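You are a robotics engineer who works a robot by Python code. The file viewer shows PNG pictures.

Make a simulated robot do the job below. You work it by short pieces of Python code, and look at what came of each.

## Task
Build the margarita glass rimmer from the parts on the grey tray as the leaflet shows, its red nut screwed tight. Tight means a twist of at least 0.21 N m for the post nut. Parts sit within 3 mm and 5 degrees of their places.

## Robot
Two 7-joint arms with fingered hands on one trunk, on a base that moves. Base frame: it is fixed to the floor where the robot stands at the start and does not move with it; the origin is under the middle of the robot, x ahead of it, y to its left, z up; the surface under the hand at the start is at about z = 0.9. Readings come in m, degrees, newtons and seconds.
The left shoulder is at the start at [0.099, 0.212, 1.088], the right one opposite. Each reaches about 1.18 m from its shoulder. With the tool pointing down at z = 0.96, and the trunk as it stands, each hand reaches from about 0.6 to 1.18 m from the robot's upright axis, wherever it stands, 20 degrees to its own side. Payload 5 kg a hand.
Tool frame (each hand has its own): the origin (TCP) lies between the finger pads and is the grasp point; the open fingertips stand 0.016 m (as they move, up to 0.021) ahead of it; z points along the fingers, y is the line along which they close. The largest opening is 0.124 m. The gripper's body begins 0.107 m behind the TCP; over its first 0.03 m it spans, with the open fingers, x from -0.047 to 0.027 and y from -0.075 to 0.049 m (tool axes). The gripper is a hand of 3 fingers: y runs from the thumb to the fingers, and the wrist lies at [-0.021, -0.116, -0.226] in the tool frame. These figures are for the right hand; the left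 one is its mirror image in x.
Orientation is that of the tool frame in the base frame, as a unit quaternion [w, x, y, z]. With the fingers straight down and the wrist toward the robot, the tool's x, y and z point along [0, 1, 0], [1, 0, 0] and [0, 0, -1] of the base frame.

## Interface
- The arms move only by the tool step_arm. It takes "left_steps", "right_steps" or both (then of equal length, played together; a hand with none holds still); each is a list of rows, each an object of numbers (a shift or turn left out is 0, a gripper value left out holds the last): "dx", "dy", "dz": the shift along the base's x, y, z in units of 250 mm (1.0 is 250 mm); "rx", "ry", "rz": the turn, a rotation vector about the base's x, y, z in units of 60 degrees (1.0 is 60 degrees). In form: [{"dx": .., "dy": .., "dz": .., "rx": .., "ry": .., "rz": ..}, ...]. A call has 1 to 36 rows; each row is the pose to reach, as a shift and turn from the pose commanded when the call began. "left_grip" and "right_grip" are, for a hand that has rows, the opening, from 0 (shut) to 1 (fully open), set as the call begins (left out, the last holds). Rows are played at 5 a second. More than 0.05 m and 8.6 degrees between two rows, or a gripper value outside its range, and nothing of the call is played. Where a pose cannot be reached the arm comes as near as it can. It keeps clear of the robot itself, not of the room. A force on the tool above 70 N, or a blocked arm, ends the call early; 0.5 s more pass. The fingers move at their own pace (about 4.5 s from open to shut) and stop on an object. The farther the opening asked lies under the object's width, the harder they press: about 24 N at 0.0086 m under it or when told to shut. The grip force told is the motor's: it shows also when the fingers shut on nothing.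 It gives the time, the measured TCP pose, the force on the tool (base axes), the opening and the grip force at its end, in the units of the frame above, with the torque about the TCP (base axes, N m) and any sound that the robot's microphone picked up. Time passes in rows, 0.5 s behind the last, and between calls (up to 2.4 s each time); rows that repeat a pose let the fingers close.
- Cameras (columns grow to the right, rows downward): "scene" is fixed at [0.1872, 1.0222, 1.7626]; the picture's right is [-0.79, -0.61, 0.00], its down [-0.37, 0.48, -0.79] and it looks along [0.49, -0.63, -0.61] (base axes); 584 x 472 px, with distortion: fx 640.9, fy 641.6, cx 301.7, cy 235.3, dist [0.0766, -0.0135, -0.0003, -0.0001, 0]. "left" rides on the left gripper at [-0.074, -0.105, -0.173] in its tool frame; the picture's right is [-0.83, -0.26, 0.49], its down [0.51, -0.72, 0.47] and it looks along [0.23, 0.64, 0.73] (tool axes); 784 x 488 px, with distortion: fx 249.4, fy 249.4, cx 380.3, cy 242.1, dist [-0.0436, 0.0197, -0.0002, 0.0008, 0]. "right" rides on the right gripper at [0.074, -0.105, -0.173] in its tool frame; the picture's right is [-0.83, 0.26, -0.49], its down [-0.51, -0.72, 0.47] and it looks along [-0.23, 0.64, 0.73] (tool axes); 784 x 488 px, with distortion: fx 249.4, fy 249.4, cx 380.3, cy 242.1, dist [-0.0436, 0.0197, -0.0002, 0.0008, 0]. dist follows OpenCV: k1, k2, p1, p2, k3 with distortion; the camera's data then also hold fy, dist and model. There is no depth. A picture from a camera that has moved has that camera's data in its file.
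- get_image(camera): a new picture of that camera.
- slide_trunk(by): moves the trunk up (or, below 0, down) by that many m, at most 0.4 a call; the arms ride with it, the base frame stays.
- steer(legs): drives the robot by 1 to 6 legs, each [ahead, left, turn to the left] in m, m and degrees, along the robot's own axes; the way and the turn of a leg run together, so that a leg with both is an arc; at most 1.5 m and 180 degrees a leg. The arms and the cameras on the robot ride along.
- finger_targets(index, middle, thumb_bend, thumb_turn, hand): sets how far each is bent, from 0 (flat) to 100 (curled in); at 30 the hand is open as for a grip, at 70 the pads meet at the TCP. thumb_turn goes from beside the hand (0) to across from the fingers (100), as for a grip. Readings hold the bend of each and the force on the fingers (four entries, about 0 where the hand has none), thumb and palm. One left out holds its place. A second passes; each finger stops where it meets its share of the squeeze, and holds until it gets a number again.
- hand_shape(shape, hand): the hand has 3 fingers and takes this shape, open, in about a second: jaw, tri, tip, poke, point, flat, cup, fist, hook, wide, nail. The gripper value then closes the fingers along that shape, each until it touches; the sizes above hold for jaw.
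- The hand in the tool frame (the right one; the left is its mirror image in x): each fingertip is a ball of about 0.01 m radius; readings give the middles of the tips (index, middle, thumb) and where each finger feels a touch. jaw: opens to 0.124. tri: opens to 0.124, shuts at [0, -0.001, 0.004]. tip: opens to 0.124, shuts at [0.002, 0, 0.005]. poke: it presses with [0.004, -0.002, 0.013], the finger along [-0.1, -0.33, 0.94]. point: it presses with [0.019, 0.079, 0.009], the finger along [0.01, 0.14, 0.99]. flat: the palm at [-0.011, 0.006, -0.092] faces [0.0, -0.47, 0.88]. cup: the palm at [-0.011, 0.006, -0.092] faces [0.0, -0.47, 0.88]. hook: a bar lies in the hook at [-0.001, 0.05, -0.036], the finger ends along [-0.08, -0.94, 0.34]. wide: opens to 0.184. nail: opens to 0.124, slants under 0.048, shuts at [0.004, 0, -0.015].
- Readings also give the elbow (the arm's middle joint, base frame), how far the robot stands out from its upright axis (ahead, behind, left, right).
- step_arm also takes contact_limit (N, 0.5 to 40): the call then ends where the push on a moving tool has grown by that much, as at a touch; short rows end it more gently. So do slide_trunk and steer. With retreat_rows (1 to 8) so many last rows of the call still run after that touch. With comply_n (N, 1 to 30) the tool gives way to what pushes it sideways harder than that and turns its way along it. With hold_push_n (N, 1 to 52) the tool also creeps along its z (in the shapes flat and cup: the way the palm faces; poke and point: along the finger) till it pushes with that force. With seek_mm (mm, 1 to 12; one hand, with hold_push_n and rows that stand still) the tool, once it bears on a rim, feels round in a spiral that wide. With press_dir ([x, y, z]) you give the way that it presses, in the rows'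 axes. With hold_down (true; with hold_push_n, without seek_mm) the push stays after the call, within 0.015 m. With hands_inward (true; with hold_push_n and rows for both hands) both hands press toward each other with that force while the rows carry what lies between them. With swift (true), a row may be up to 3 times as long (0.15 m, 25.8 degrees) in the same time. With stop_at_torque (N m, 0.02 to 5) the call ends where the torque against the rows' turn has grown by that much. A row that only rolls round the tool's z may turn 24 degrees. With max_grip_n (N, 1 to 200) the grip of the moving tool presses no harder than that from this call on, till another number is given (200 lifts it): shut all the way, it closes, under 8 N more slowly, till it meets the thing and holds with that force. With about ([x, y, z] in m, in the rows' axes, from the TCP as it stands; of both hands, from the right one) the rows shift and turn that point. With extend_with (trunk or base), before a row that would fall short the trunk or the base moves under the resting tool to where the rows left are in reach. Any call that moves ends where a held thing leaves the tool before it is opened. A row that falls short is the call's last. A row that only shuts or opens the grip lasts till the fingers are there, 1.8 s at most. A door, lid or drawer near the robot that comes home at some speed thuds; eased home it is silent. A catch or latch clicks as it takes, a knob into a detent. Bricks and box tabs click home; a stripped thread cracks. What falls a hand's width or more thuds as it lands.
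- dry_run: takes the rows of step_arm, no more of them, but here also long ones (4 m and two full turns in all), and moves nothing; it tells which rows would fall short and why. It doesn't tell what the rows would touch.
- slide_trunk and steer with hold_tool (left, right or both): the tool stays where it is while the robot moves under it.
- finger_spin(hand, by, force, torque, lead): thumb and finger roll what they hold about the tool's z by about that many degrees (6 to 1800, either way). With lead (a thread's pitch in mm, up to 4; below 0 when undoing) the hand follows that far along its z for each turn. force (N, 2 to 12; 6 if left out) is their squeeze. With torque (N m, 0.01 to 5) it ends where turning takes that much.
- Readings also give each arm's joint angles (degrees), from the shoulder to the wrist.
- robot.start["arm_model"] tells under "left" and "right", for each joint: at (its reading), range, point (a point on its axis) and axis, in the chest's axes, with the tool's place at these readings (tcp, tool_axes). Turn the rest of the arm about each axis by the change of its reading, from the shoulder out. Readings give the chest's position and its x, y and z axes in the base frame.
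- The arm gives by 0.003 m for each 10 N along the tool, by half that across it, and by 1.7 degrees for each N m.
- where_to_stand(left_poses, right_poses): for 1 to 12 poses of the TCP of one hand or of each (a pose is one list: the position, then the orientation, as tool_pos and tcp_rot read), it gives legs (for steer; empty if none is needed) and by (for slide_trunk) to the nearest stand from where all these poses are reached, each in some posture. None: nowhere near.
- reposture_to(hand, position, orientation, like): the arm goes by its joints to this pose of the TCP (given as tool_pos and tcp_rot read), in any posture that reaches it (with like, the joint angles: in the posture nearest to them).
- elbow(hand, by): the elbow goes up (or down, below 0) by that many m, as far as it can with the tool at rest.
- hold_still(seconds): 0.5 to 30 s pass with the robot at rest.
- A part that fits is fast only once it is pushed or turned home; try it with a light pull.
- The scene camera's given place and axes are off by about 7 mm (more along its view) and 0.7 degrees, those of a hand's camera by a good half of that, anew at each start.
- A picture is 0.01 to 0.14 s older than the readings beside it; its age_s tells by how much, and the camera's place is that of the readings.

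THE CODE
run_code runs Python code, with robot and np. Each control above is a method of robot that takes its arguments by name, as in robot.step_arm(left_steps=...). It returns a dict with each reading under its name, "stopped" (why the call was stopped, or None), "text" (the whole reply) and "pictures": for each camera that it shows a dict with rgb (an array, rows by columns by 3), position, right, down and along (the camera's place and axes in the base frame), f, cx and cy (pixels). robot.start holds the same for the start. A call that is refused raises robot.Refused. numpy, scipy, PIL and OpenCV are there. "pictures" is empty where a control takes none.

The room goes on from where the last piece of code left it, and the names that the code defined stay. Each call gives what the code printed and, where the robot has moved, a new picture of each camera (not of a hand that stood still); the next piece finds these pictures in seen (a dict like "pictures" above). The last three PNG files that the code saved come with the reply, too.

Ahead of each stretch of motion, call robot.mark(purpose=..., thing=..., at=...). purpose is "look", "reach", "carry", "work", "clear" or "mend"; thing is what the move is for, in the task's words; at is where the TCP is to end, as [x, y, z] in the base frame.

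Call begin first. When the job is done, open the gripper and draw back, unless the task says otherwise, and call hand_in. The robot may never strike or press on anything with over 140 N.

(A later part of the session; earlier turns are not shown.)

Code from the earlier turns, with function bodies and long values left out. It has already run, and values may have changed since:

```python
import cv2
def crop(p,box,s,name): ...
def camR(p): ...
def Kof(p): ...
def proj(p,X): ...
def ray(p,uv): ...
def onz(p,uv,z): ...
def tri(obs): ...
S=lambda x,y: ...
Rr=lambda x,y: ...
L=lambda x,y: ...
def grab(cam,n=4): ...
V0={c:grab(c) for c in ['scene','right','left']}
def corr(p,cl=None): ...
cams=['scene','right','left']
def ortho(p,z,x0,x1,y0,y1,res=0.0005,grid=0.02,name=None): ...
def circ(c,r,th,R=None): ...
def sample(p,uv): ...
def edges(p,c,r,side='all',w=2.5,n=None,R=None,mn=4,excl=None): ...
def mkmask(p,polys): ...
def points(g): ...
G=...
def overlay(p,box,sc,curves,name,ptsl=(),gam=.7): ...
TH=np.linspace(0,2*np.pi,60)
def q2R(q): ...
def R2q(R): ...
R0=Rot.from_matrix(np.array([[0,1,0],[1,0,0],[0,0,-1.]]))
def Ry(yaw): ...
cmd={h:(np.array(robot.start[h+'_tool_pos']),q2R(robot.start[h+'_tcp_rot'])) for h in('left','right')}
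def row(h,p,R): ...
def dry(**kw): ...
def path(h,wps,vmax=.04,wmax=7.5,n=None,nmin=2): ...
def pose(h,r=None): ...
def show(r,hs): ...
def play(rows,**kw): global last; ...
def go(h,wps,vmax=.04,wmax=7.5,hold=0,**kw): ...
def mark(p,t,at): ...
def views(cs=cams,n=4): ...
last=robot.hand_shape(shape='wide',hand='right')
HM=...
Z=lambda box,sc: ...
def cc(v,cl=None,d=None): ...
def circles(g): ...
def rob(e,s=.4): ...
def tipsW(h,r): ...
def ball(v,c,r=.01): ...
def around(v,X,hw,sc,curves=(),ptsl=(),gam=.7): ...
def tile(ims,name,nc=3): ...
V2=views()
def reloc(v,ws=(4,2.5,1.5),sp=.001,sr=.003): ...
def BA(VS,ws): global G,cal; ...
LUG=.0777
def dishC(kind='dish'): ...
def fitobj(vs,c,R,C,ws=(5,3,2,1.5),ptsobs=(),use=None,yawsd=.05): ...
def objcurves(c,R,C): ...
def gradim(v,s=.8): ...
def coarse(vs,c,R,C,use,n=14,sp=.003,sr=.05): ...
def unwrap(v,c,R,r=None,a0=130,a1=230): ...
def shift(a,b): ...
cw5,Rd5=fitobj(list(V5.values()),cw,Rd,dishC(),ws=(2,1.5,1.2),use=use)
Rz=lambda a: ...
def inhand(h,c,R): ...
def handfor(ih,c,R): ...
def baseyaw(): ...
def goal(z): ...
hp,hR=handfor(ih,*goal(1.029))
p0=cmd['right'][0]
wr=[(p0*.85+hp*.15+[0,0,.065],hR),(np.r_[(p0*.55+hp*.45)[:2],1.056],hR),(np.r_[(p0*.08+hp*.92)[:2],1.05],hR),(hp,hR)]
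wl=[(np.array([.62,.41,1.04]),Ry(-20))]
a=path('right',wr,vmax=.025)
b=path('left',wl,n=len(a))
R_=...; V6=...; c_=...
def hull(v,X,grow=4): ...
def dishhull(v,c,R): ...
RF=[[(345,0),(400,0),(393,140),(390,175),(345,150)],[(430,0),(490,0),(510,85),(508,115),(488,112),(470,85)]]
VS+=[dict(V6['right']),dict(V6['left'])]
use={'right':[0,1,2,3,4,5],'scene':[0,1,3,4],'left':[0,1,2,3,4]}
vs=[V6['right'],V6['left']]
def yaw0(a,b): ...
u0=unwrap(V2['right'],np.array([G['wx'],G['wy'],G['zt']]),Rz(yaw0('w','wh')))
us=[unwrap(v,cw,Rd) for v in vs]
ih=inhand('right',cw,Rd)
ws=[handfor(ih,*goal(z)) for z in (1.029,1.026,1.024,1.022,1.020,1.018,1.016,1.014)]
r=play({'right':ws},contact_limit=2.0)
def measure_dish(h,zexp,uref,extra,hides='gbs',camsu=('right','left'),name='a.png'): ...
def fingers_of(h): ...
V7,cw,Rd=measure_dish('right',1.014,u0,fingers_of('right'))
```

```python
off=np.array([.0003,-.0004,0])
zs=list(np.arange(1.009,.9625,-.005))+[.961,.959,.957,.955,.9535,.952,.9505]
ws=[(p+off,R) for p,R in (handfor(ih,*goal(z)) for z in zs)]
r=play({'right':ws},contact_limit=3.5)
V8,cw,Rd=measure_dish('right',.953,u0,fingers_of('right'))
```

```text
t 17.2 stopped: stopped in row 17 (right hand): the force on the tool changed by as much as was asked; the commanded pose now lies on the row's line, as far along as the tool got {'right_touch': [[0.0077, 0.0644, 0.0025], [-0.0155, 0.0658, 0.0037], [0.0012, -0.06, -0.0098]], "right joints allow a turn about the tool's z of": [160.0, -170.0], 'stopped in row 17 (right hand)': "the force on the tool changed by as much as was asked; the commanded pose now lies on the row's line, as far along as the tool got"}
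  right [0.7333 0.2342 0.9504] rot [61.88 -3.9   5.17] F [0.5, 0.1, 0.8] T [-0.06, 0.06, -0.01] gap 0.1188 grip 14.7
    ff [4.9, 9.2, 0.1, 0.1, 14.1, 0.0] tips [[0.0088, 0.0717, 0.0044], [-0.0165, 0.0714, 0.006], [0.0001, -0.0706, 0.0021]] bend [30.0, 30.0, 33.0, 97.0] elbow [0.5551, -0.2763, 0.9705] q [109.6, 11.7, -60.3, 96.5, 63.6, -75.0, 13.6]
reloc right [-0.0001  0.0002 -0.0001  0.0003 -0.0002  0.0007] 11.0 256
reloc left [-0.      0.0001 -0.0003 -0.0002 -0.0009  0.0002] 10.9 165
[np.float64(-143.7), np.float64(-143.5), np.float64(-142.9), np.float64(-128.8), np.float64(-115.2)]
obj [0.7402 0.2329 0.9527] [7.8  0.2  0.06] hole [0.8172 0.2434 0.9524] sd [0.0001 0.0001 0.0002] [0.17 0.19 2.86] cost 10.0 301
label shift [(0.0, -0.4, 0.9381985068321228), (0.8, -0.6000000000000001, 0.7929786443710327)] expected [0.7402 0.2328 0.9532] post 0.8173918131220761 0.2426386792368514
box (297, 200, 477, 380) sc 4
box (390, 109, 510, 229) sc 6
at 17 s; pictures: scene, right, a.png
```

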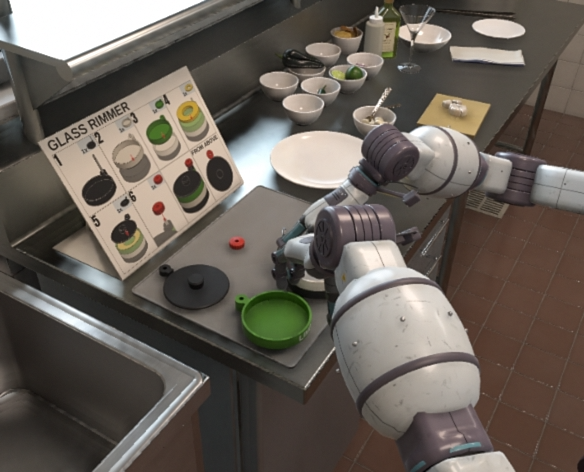

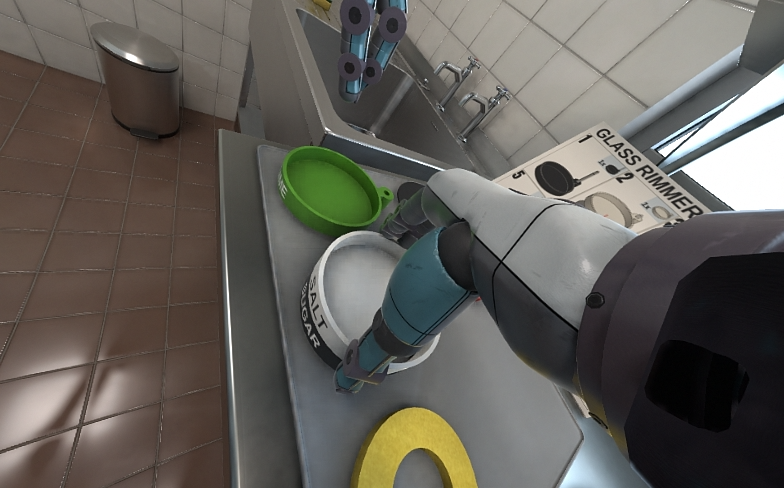

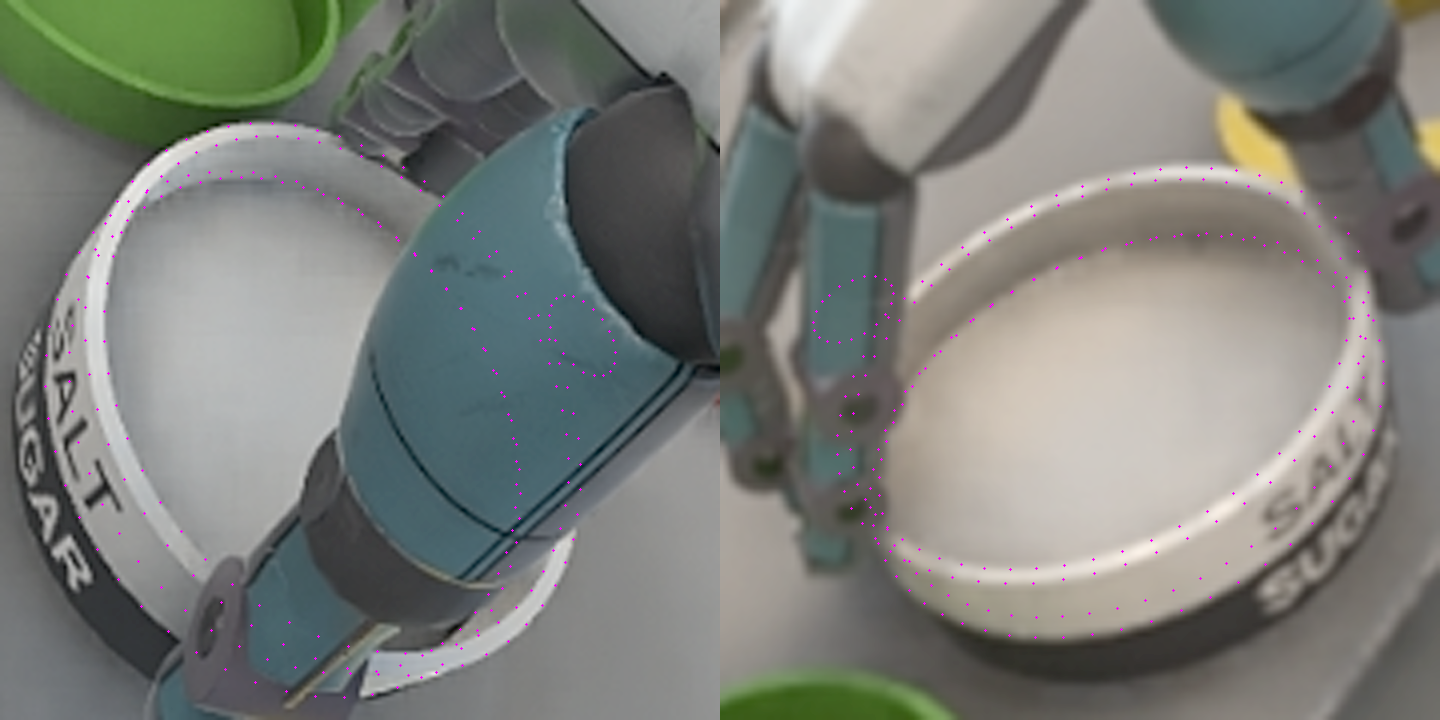

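```python
pR=np.array([.80,.02,1.06]); mark('clear','white SALT dish',pR)
r=play({'right':[cmd['right']]},right_grip=.80)
p0,Rr0=cmd['right']
if r['right_finger_gap']>.14:
    Rg=Ry(-45); pg=np.array([G['gx'],G['gy'],0])-Rg.apply([.003,0,0])
    mark('reach','green LIME dish',pg+[0,0,.922])
    last=robot.hand_shape(shape='wide',hand='left')
    a=path('right',[(p0+[0,0,.04],Rr0),(p0+[0,-.012,.092],Ry(58)),(pR,Ry(50))],vmax=.035)
    b=path('left',[(pg+[0,0,.985],Rg)],vmax=.03)
    b=[cmd['left']]*(len(a)-len(b)+1)+b; a=a+[a[-1]]; print(len(a),len(b))
    r=play({'right':a,'left':b},left_grip=.80)
    V9=views(); mkmask(V9['right'],HM['right']); mkmask(V9['left'],HM['left'])
```

```text
t 18.7 stopped: None {'left_mean force': [0.02, 0.23, -0.12], 'right_mean force': [0.09, 0.01, 0.51], "right joints allow a turn about the tool's z of": [160.0, -170.0]}
  right [0.7334 0.2343 0.9502] rot [61.89 -4.04  5.26] F [-0.5, 0.3, -0.2] T [0.04, 0.0, -0.02] gap 0.1478 grip 0.0
    ff [0.0, 0.1, 0.1, 0.0, 0.1, 0.1] tips [[0.0087, 0.0828, -0.0032], [-0.0162, 0.0847, -0.0024], [0.0001, -0.0839, -0.0055]] bend [25.0, 25.0, 0.0, 100.0] elbow [0.5595, -0.2785, 0.9686] q [109.6, 11.7, -60.3, 96.6, 63.5, -74.9, 13.7]
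12 12
t 22.7 stopped: None {"left joints allow a turn about the tool's z of": [150.0, -190.0], "right joints allow a turn about the tool's z of": [190.0, -130.0]}
  right [0.8001 0.0188 1.0571] rot [50.23  0.04 -0.11] F [0.4, -0.6, -0.3] T [-0.01, -0.02, 0.0] gap 0.1479 grip 0.0
    ff [0.0, 0.1, 0.0, 0.0, 0.0, 0.1] tips [[0.0087, 0.0828, -0.0032], [-0.0162, 0.0847, -0.0024], [0.0001, -0.0839, -0.0055]] bend [26.0, 25.0, 0.0, 100.0] elbow [0.5408, -0.3944, 1.037] q [116.6, 25.6, -51.5, 93.4, 74.7, -88.1, 10.0]
  left [0.7173 0.3793 0.9848] rot [-45.08  -0.41  -0.08] F [-0.7, 0.4, -0.9] T [-0.01, 0.02, 0.03] gap 0.1478 grip 0.0
    ff [0.0, 0.0, 0.0, 0.1, 0.0, 0.0] tips [[-0.0079, 0.0832, -0.0026], [0.0163, 0.083, -0.0022], [-0.0012, -0.0845, -0.0037]] bend [26.0, 25.0, 1.0, 100.0] elbow [0.2425, 0.6461, 1.2305] q [-1.4, 111.9, 39.8, 104.0, 120.3, -51.1, -23.1]
at 23 s; pictures: scene, right, left
```

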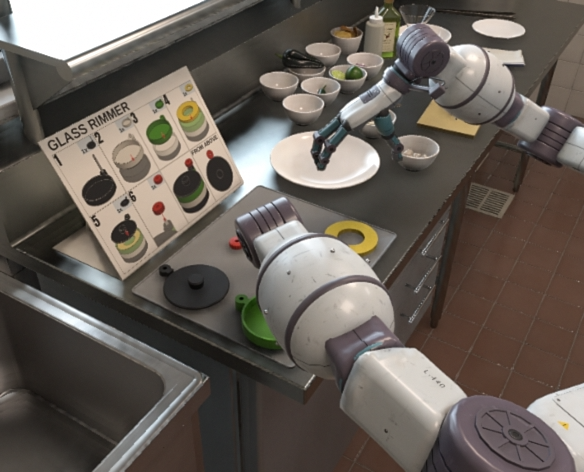

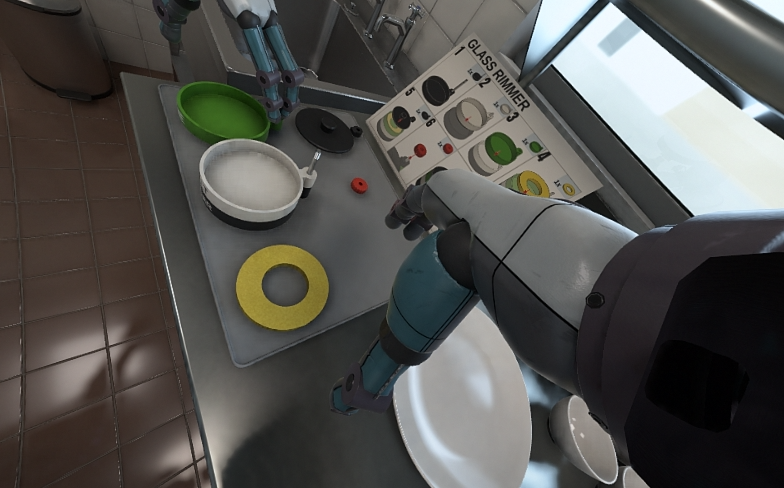

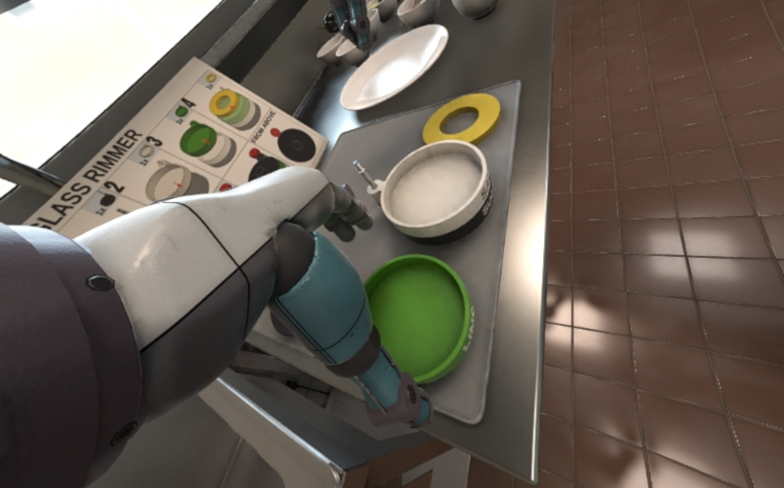

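```python
cW,RW=goal(.9528)
for c in('right','left'):
    v=V9[c]; mkmask(v,HM[c]+fingers_of('left')(v)+[dishhull(v,cW,RW)]); v.update(objs='gsl' if c=='right' else 'gs',pts={},close=True); reloc(v)
VS+=[dict(V9['right']),dict(V9['left'])]
BA(VS,[1.8,1.3]); V9['right']['d']=VS[-2]['d']; V9['left']['d']=VS[-1]['d']
for c in('right','left'): mkmask(V9[c],HM[c])
vs=[V9['right'],V9['left']]
cW,RW=fitobj(vs,*goal(.9528),dishC(),ws=(2,1.5,1.2),use={'right':[0,1,2,3,4,5,6],'left':[0,1,2,3,4,6]})
tile([around(cc(v),(G['px'],G['py'],.97),24,14,objcurves(cW,RW,dishC())+[circ((G['px'],G['py'],G['pz']),.003,TH[::4])],[(G['px'],G['py'],G['pz'])]) for v in vs],'a.png',2)
```

```text
reloc right [ 0.0005  0.0003 -0.0001 -0.0008 -0.0022 -0.0015] 15.2 387
reloc left [-0.0002  0.0001  0.0008 -0.0018 -0.0023 -0.0013] 15.2 264
267.2033764510594
190.57607870269587
{'scene': array([ 0.0055,  0.0028, -0.0025,  0.005 , -0.0085,  0.0275]), 'right': array([ 0.0063,  0.0017, -0.0082, -0.0012,  0.0045,  0.0025]), 'left': array([-0.0038,  0.0018,  0.0016, -0.0043, -0.0061, -0.0029])}
[[ 0.      0.     -0.      0.     -0.      0.    ]
 [-0.0003  0.0001  0.0001  0.0005  0.0005  0.0005]
 [-0.0002  0.      0.0001  0.0003  0.0013  0.0001]
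 [ 0.0004  0.0006  0.0007  0.0001  0.0009  0.0007]
 [-0.     -0.     -0.0005 -0.0009  0.0009  0.0015]
 [ 0.0001  0.0003 -0.0007  0.0015 -0.0006 -0.0015]
 [-0.0005 -0.0009  0.     -0.0003  0.0018  0.0004]
 [ 0.0001 -0.0002  0.0002 -0.0004 -0.0014 -0.0002]
 [ 0.      0.0001 -0.0002  0.0002 -0.0007  0.0003]
 [ 0.0004  0.0001 -0.     -0.0005 -0.0018 -0.0012]
 [ 0.0001 -0.0001  0.0002 -0.0008 -0.0012 -0.0006]]
{'wx': 0.9437, 'wy': 0.1087, 'gx': 0.7199, 'gy': 0.3807, 'bx': 0.7402, 'by': 0.2321, 'zt': 0.9309, 'Ro': 0.064, 'Ri': 0.0601, 'z0': 0.909, 'zf': 0.9119, 'sx': 0.7606, 'sy': 0.0835, 'sz': 0.9137, 'sR': 0.058, 'sr': 0.0299, 'lx': 0.9028, 'ly': 0.4057, 'lz': 0.9128, 'lR': 0.0631, 'kz': 0.9255, 'kr': 0.0129, 'nx': 0.9329, 'ny': 0.2586, 'nz': 0.9192, 'nr': 0.0149, 'whx': 1.0205, 'why': 0.1198, 'ghx': 0.7971, 'ghy': 0.3913, 'lhx': 0.9797, 'lhy': 0.4165, 'lhz': 0.9206, 'px': 0.8174, 'py': 0.2426, 'pz': 0.9998, 'lr': 0.0119, 'hr': 0.0046, 'ztray': 0.9029, 'sz0': 0.9029}
sd {'px': 0.0008, 'py': 0.0008, 'pz': 0.0013, 'zt': 0.0013, 'wx': 0.0009, 'wy': 0.001}
w 0.0776 8.22
g 0.0779 7.86
l 0.0777 7.97
b 0.0779 7.77
obj [0.7402 0.2329 0.9529] [ 7.21 -0.12  0.03] hole [0.8172 0.2427 0.9531] sd [0.0001 0.0001 0.0001] [0.11 0.13 0.42] cost 14.2 528
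box (288, 141, 336, 189) sc 14
box (344, 154, 392, 202) sc 14
at 23 s; pictures: a.png
```

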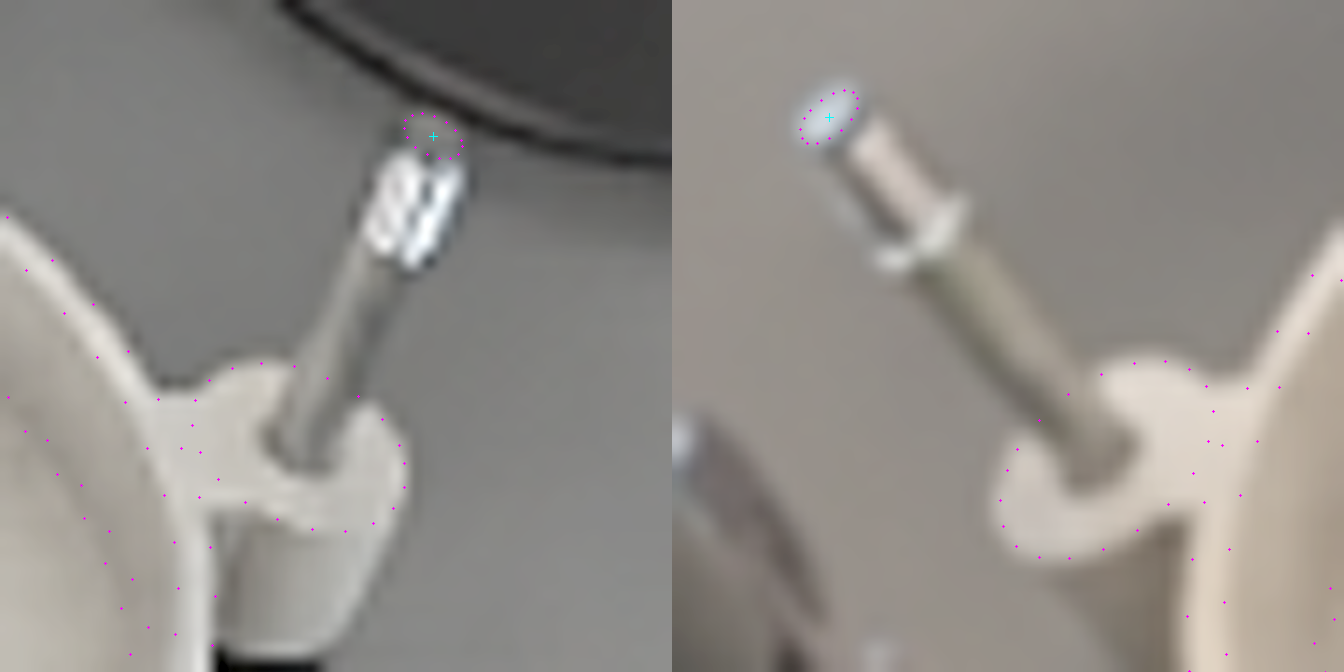

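```python
pg=np.array([G['gx'],G['gy'],0])-Rg.apply([.003,0,0])
mark('reach','green LIME dish',pg+[0,0,.921])
r=go('left',[(pg+[0,0,.9205],Rg)],vmax=.02,left_grip=.77)
V10=views(('right','left'))
print(np.linalg.norm(tipsW('left',last)[:,:2]-[G['gx'],G['gy']],axis=1))
if not r['stopped'] and max(r['left_finger forces'])<1:
    r=play({'left':[(pg+[0,0,z],Rg) for z in [.9205]*4+[.921,.9215,.922,.9225]+[.923]*6]},left_grip=0.55,max_grip_n=15)
V11=views(('right','left'))
```

```text
t 24.1 stopped: None {"left joints allow a turn about the tool's z of": [160.0, -180.0]}
  left [0.7183 0.379  0.92  ] rot [-45.08  -0.47   0.07] F [-0.8, 0.1, 0.4] T [-0.04, -0.01, -0.02] gap 0.1412 grip 0.1
    ff [0.0, 0.0, 0.0, 0.1, 0.0, 0.0] tips [[-0.0081, 0.0804, -0.0001], [0.0163, 0.0813, -0.0001], [0.0, -0.0817, -0.0023]] bend [27.0, 26.0, 11.0, 97.0] elbow [0.2472, 0.6485, 1.2136] q [-5.7, 111.2, 37.7, 105.6, 117.6, -45.0, -23.8]
[0.0811 0.0826 0.0817]
t 27.8 stopped: None {'left_mean force': [0.01, -0.05, -1.44], 'left_touch': [[-0.0079, 0.063, -0.0089], [0.0148, 0.0633, 0.0043], [-0.0013, -0.0629, -0.0097]], 'right_mean force': [0.23, -0.16, -0.26], "left joints allow a turn about the tool's z of": [160.0, -180.0]}
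  left [0.7163 0.3788 0.9223] rot [-44.97  -0.36   0.03] F [-0.7, -0.1, -1.8] T [-0.02, 0.01, 0.0] gap 0.1177 grip 14.7
    ff [12.6, 5.5, 0.0, 0.0, 17.8, 0.0] tips [[-0.009, 0.0737, 0.0029], [0.0168, 0.0702, 0.005], [0.0005, -0.0735, 0.0019]] bend [29.0, 31.0, 34.0, 97.0] elbow [0.2477, 0.6507, 1.214] q [-5.4, 111.1, 37.7, 105.7, 117.6, -45.3, -23.8]
at 28 s; pictures: scene, left
```

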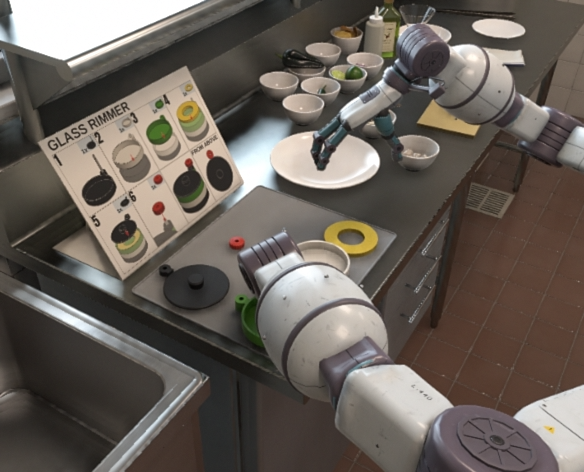

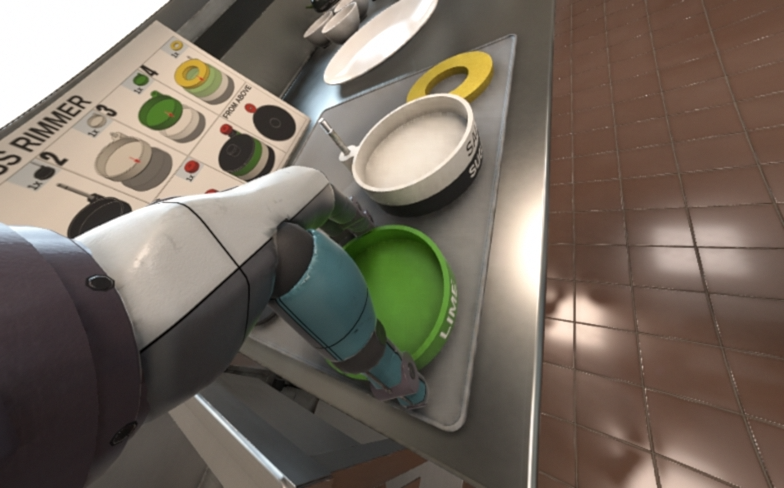

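```python
cg0=np.array([G['gx'],G['gy'],G['zt']]); Rg0=Rz(yaw0('g','gh'))
_circles0=circles
def circles(g):
    C=_circles0(g); 
    for k,(c,R) in STACK.items(): C=C+[(k,tuple(c),g['Ro'],'all',cams),(k,tuple(c),g['Ri'],'all',cams),(k,tuple(c-[0,0,.022]),g['Ro'],'near',cams)]
    return C+[('B',(g['bx'],g['by'],g['z0']),g['Ro'],'near',cams)]
STACK={'W':(cW,RW)}
v=V10['left']; mkmask(v,HM['left']); v.update(objs='gWB',pts={},close=True); reloc(v)
ug=unwrap(v,cg0,Rg0)
ih=inhand('left',cg0+[0,0,.001],Rg0); hp,hR=handfor(ih,*goal(1.034)); p0=cmd['left'][0]
mark('carry','green LIME dish',handfor(ih,*goal(.975))[0])
r=go('left',[(p0+[0,0,.045],Rg),(np.r_[(p0*.85+hp*.15)[:2],1.025],hR),(np.r_[(p0*.5+hp*.5)[:2],1.042],hR),(np.r_[(p0*.1+hp*.9)[:2],1.037],hR),(hp,hR)],vmax=.022)
def measure_dish(h,uref,hides,camsu=('right','left'),C=None,use_=None,ptsobs=()):
    C=C or dishC(); V=views(camsu); p,Rh=cmd[h]; c_=p+Rh.apply(ih[0]); R_=Rh*ih[1]; vs=[]
    for c in camsu:
        v=V[c]; base=HM.get(c,[])+fingers_of(h)(v)
        if c!='scene':
            mkmask(v,base+[hull(v,np.concatenate(objcurves(c_,R_,C)),6)]); v.update(objs=hides[c],pts={},close=True); reloc(v,(2.5,1.5),.0007,.002)
        mkmask(v,base); vs.append(v)
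    c,R=coarse(vs,c_,R_,C,use_,n=6); c,R=fitobj(vs,c,R,C,ws=(2,1.5,1.2),use=use_)
    if uref is not None: print('label shift',[shift(uref,unwrap(v,c,R)) for v in vs])
    print('expected',c_,'post',G['px'],G['py'])
    hole=c+R.apply([LUG,0,C[-1][0][2]]); cv=objcurves(c,R,C)
    tile([around(cc(v),c,hw,720//hw//2,cv) for v in vs for hw in [90]]+[around(cc(v),hole-[0,0,.015],30,12,cv,[hole,(G['px'],G['py'],G['pz']),(G['px'],G['py'],hole[2])]) for v in vs if v['cam']!=h],'a.png',2)
    return V,c,R
useG={'right':[0,1,2,3,4,5,6],'left':[0,1,2,3,4]}
V12,cg,Rd=measure_dish('left',ug,{'right':'WBsl','left':'WBs'},use_=useG)
```

```text
reloc left [ 0.0001 -0.0006 -0.0005  0.0005 -0.0021  0.0001] 16.5 369
t 30.9 stopped: None {'left_touch': [[-0.0069, 0.0651, -0.0108], [0.0139, 0.0626, 0.0053], [-0.0017, -0.0632, -0.0111]], "left joints allow a turn about the tool's z of": [130.0, -140.0]}
  left [0.7392 0.2306 1.0262] rot [-45.08  -0.38   0.28] F [0.3, 0.5, -1.0] T [0.01, 0.04, -0.01] gap 0.1182 grip 15.0
    ff [12.1, 5.5, 0.0, 0.0, 16.9, 0.0] tips [[-0.0079, 0.0733, 0.0029], [0.0168, 0.0702, 0.005], [-0.0011, -0.0729, 0.0024]] bend [31.0, 31.0, 34.0, 97.0] elbow [0.3114, 0.5799, 1.3079] q [-2.8, 127.0, 42.9, 106.9, 121.0, -43.3, -8.1]
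reloc right [ 0.0001  0.0001  0.0002  0.0003 -0.0011 -0.0002] 12.2 385
reloc left [-0.0003  0.0007 -0.0005  0.0003 -0.001  -0.0013] 12.9 249
[np.float64(-106.0), np.float64(-106.0), np.float64(-106.0), np.float64(-106.0), np.float64(-106.0), np.float64(-106.0)]
obj [0.7413 0.2325 1.0347] [ 7.79  1.57 -1.61] hole [0.8182 0.2429 1.0323] sd [0.0001 0.0001 0.0001] [0.13 0.2  2.86] cost 10.6 309
label shift [(-0.6000000000000001, -0.5, 0.5527477264404297), (1.0, 0.5, 0.9793781638145447)]
expected [0.7404 0.2321 1.034 ] post 0.817413006611065 0.2426308697821717
box (175, 34, 355, 214) sc 4
box (281, 201, 461, 381) sc 4
box (293, 110, 353, 170) sc 12
at 31 s; pictures: scene, left, a.png
```

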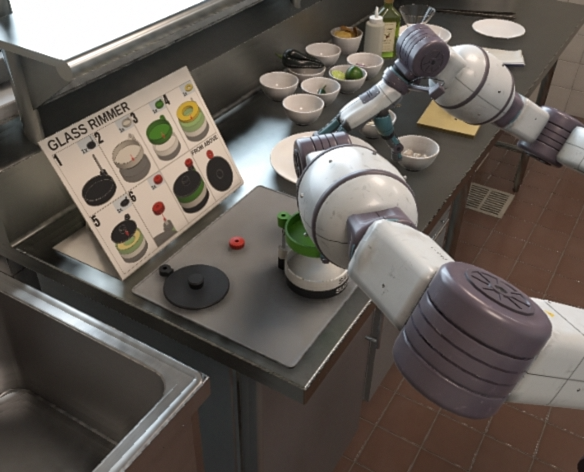

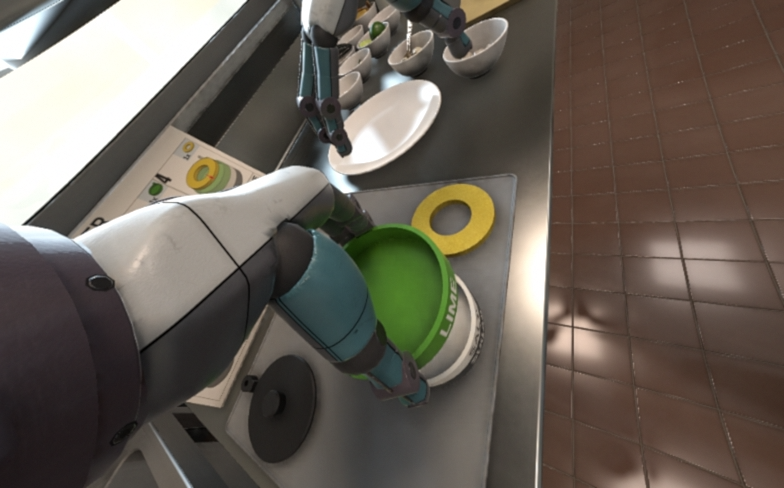

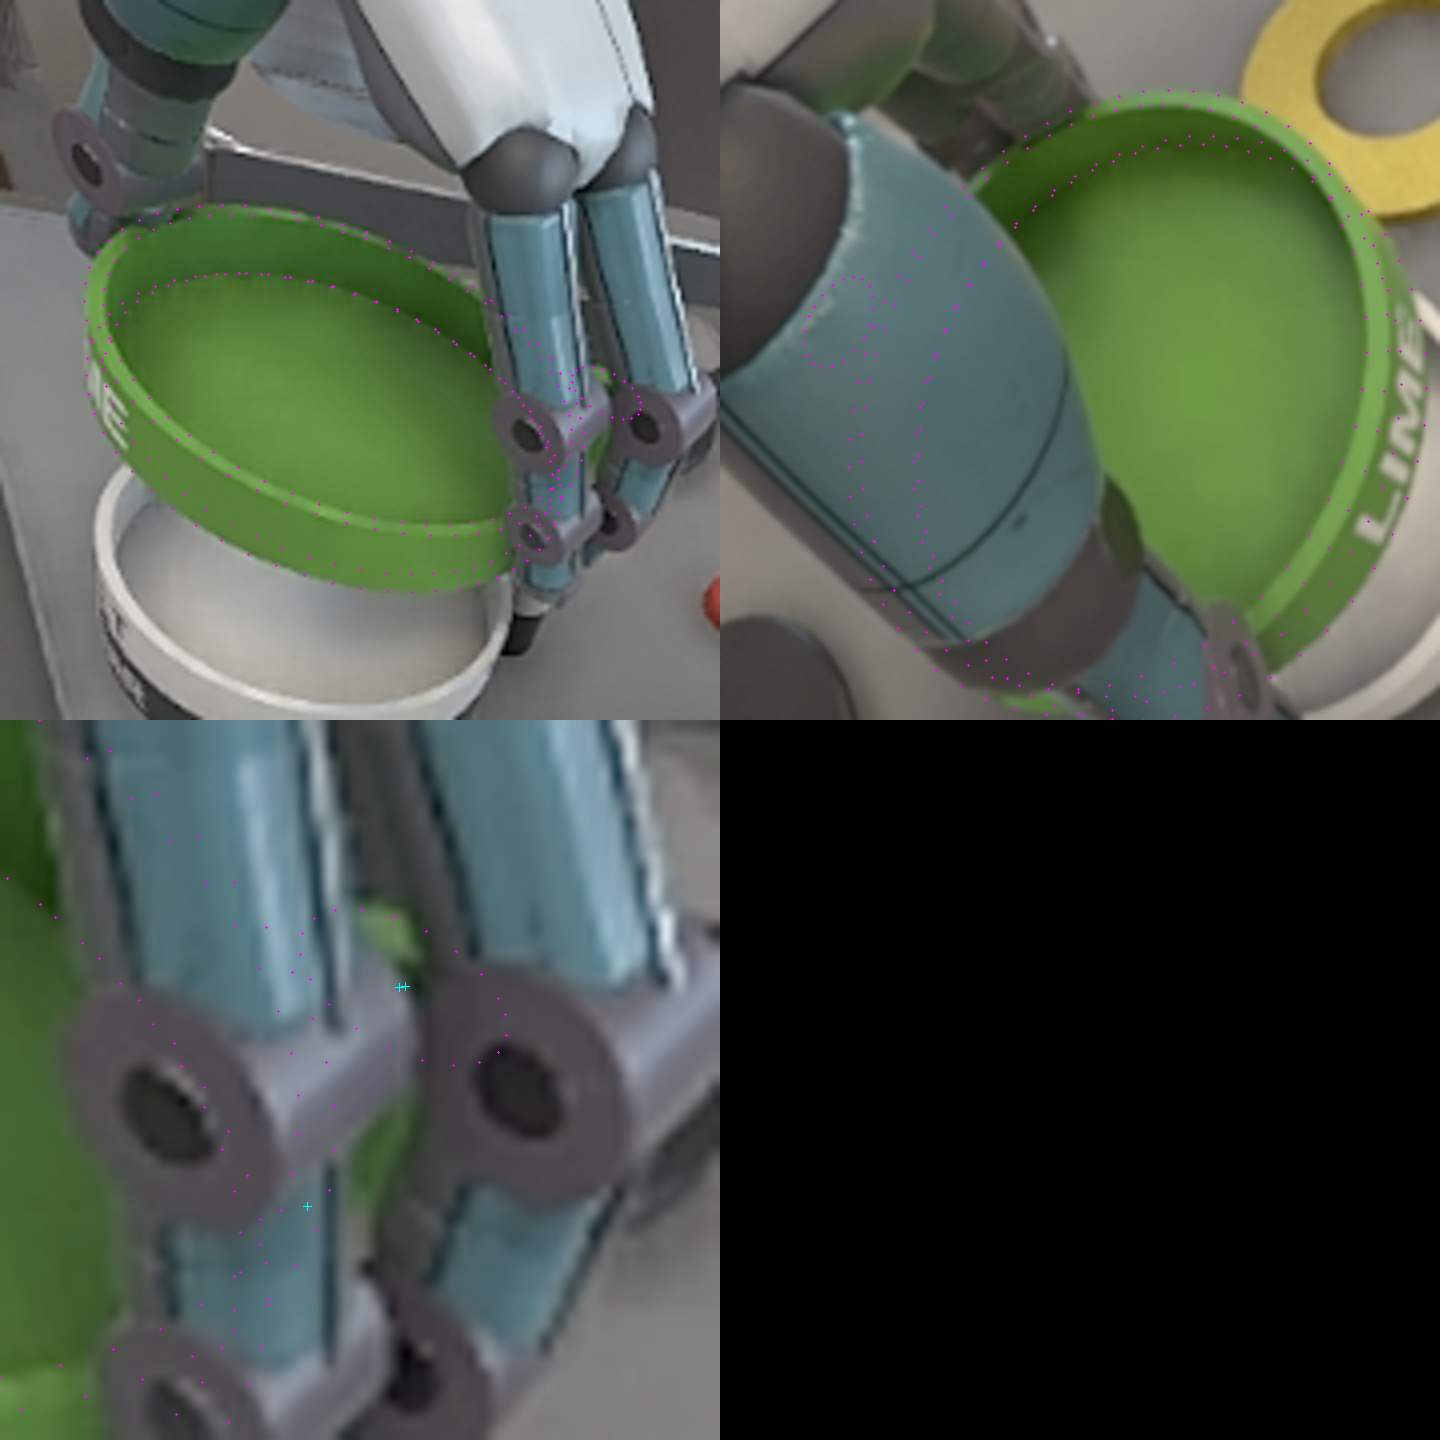

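```python
Rd2=Rd*Rz(1.0); vs_=views(('scene',),6)['scene']; hole=cg+Rd2.apply([LUG,0,0]); print(hole)
def darkspot(v,X,rad=3.2):
    u=proj(cc(v),np.array(X))[0]; u0_=u.copy()
    for i in range(8):
        gx,gy=np.meshgrid(np.arange(-rad,rad+.01,.2),np.arange(-rad,rad+.01,.2)); m=gx**2+(gy/.7)**2<rad**2; uv=u+np.c_[gx[m],gy[m]]
        I=sample(v,uv).mean(1); w=np.maximum(0,(np.percentile(I,70)+I.min())/2-I); u=(uv*w[:,None]).sum(0)/w.sum()
    return u,u-u0_
print(darkspot(V0['scene'],(G['ghx'],G['ghy'],G['zt'])),darkspot(vs_,hole))
tile([around(cc(vs_),hole-[0,0,.025],24,16,objcurves(cg,Rd2,dishC()),[hole,(G['px'],G['py'],G['pz'])]),around(cc(V0['scene']),hole-[0,0,.025],24,16,[],[(G['px'],G['py'],G['pz'])])],'a.png')
```

```text
[0.818  0.2443 1.0322]
(array([241.022, 298.076]), array([ 0.1497, -0.1449])) (array([282.921 , 214.9025]), array([-0.1032,  0.0163]))
box (259, 201, 307, 249) sc 16
box (259, 201, 307, 249) sc 16
at 31 s; pictures: a.png
```

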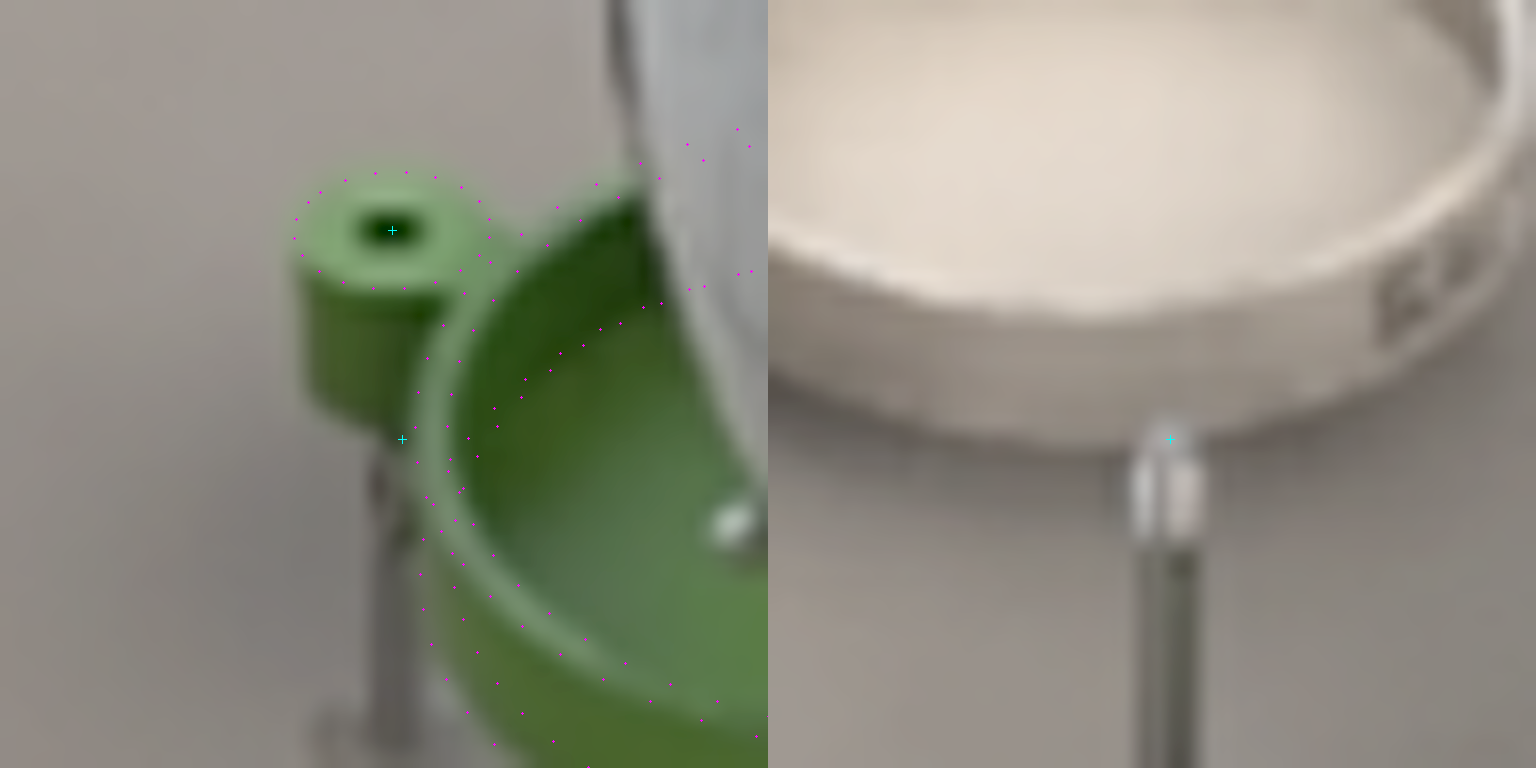

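```python
def goal(z,yaw=7.4): R=Rz(yaw); return np.array([G['px'],G['py'],z])-R.apply([LUG,0,0]),R
ih=inhand('left',cg+[.0002,.0001,0],Rd2)
ws=[handfor(ih,*goal(z)) for z in (1.031,1.027,1.0245,1.0225,1.0205,1.0185,1.016,1.0135)]
r=play({'left':ws},contact_limit=2.0)
vs_=views(('scene',),4)['scene']; u,du=darkspot(vs_,(G['px'],G['py'],1.0135)); print(du)
im1=around(cc(vs_),(G['px'],G['py'],1.0),24,16,objcurves(*goal(1.0135),dishC()))
if not r['stopped'] and np.abs(du).max()<1.0:
    zs=list(np.arange(1.009,.9835,-.005))+[.981,.979,.977,.9755,.974,.9725,.9715]
    r=play({'left':[handfor(ih,*goal(z)) for z in zs]},contact_limit=3.5)
V13,cg,Rd=measure_dish('left',ug,{'right':'WBsl','left':'WBs'},use_=useG)
tile([im1],'b.png')
```

```text
t 32.9 stopped: None {'left_touch': [[-0.008, 0.0629, -0.0084], [0.0144, 0.0621, 0.005], [-0.0008, -0.0645, -0.0108]], "left joints allow a turn about the tool's z of": [140.0, -150.0]}
  left [0.7377 0.2311 1.003 ] rot [-46.39  -1.68   1.66] F [0.1, -0.4, -2.2] T [-0.02, 0.02, 0.0] gap 0.1169 grip 15.1
    ff [11.9, 5.2, 0.0, 0.0, 16.3, 0.0] tips [[-0.0083, 0.0746, 0.0033], [0.0168, 0.0702, 0.005], [-0.0001, -0.0736, 0.0011]] bend [28.0, 31.0, 34.0, 97.0] elbow [0.316, 0.5809, 1.31] q [-3.4, 126.9, 41.8, 108.5, 118.1, -41.2, -8.5]
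[ 0.5301 -0.1797]
box (260, 204, 308, 252) sc 16
t 35.5 stopped: stopped in row 10 (left hand): the force on the tool changed by as much as was asked; the commanded pose now lies on the row's line, as far along as the tool got {'left_touch': [[-0.0075, 0.0636, -0.0082], [0.0122, 0.063, 0.0044], [-0.001, -0.0631, -0.01]], "left joints allow a turn about the tool's z of": [140.0, -160.0], 'stopped in row 10 (left hand)': "the force on the tool changed by as much as was asked; the commanded pose now lies on the row's line, as far along as the tool got"}
  left [0.7378 0.2313 0.9681] rot [-46.44  -1.53   1.72] F [0.9, -0.4, -1.3] T [0.02, 0.03, 0.03] gap 0.125 grip 15.3
    ff [13.5, 5.3, 0.0, 0.1, 17.3, 0.0] tips [[-0.0083, 0.0746, 0.0033], [0.015, 0.0693, 0.0063], [0.0005, -0.0752, 0.0012]] bend [28.0, 31.0, 33.0, 97.0] elbow [0.3208, 0.5816, 1.2992] q [-5.5, 126.9, 40.2, 109.7, 115.5, -37.8, -7.4]
reloc right [ 0.0002  0.0001  0.0002  0.0008 -0.0011 -0.0009] 9.4 300
reloc left [-0.0005 -0.0011  0.0006 -0.0026 -0.0007 -0.0016] 12.7 210
[np.float64(-101.7), np.float64(-101.7), np.float64(-101.7), np.float64(-101.7), np.float64(-101.7), np.float64(-82.6)]
obj [0.7395 0.2333 0.9768] [ 7.4  -0.59  1.71] hole [0.8165 0.2433 0.9779] sd [0.0001 0.0001 0.0002] [0.17 0.28 2.86] cost 9.4 260
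label shift [(-8.1, 5.1000000000000005, 0.5879947543144226), (-0.9, 0.2, 0.9745069146156311)]
expected [0.7408 0.2335 0.9778] post 0.817413006611065 0.2426308697821717
box (167, 70, 347, 250) sc 4
box (281, 202, 461, 382) sc 4
box (280, 137, 340, 197) sc 12
at 36 s; pictures: scene, left, a.png, b.png
```

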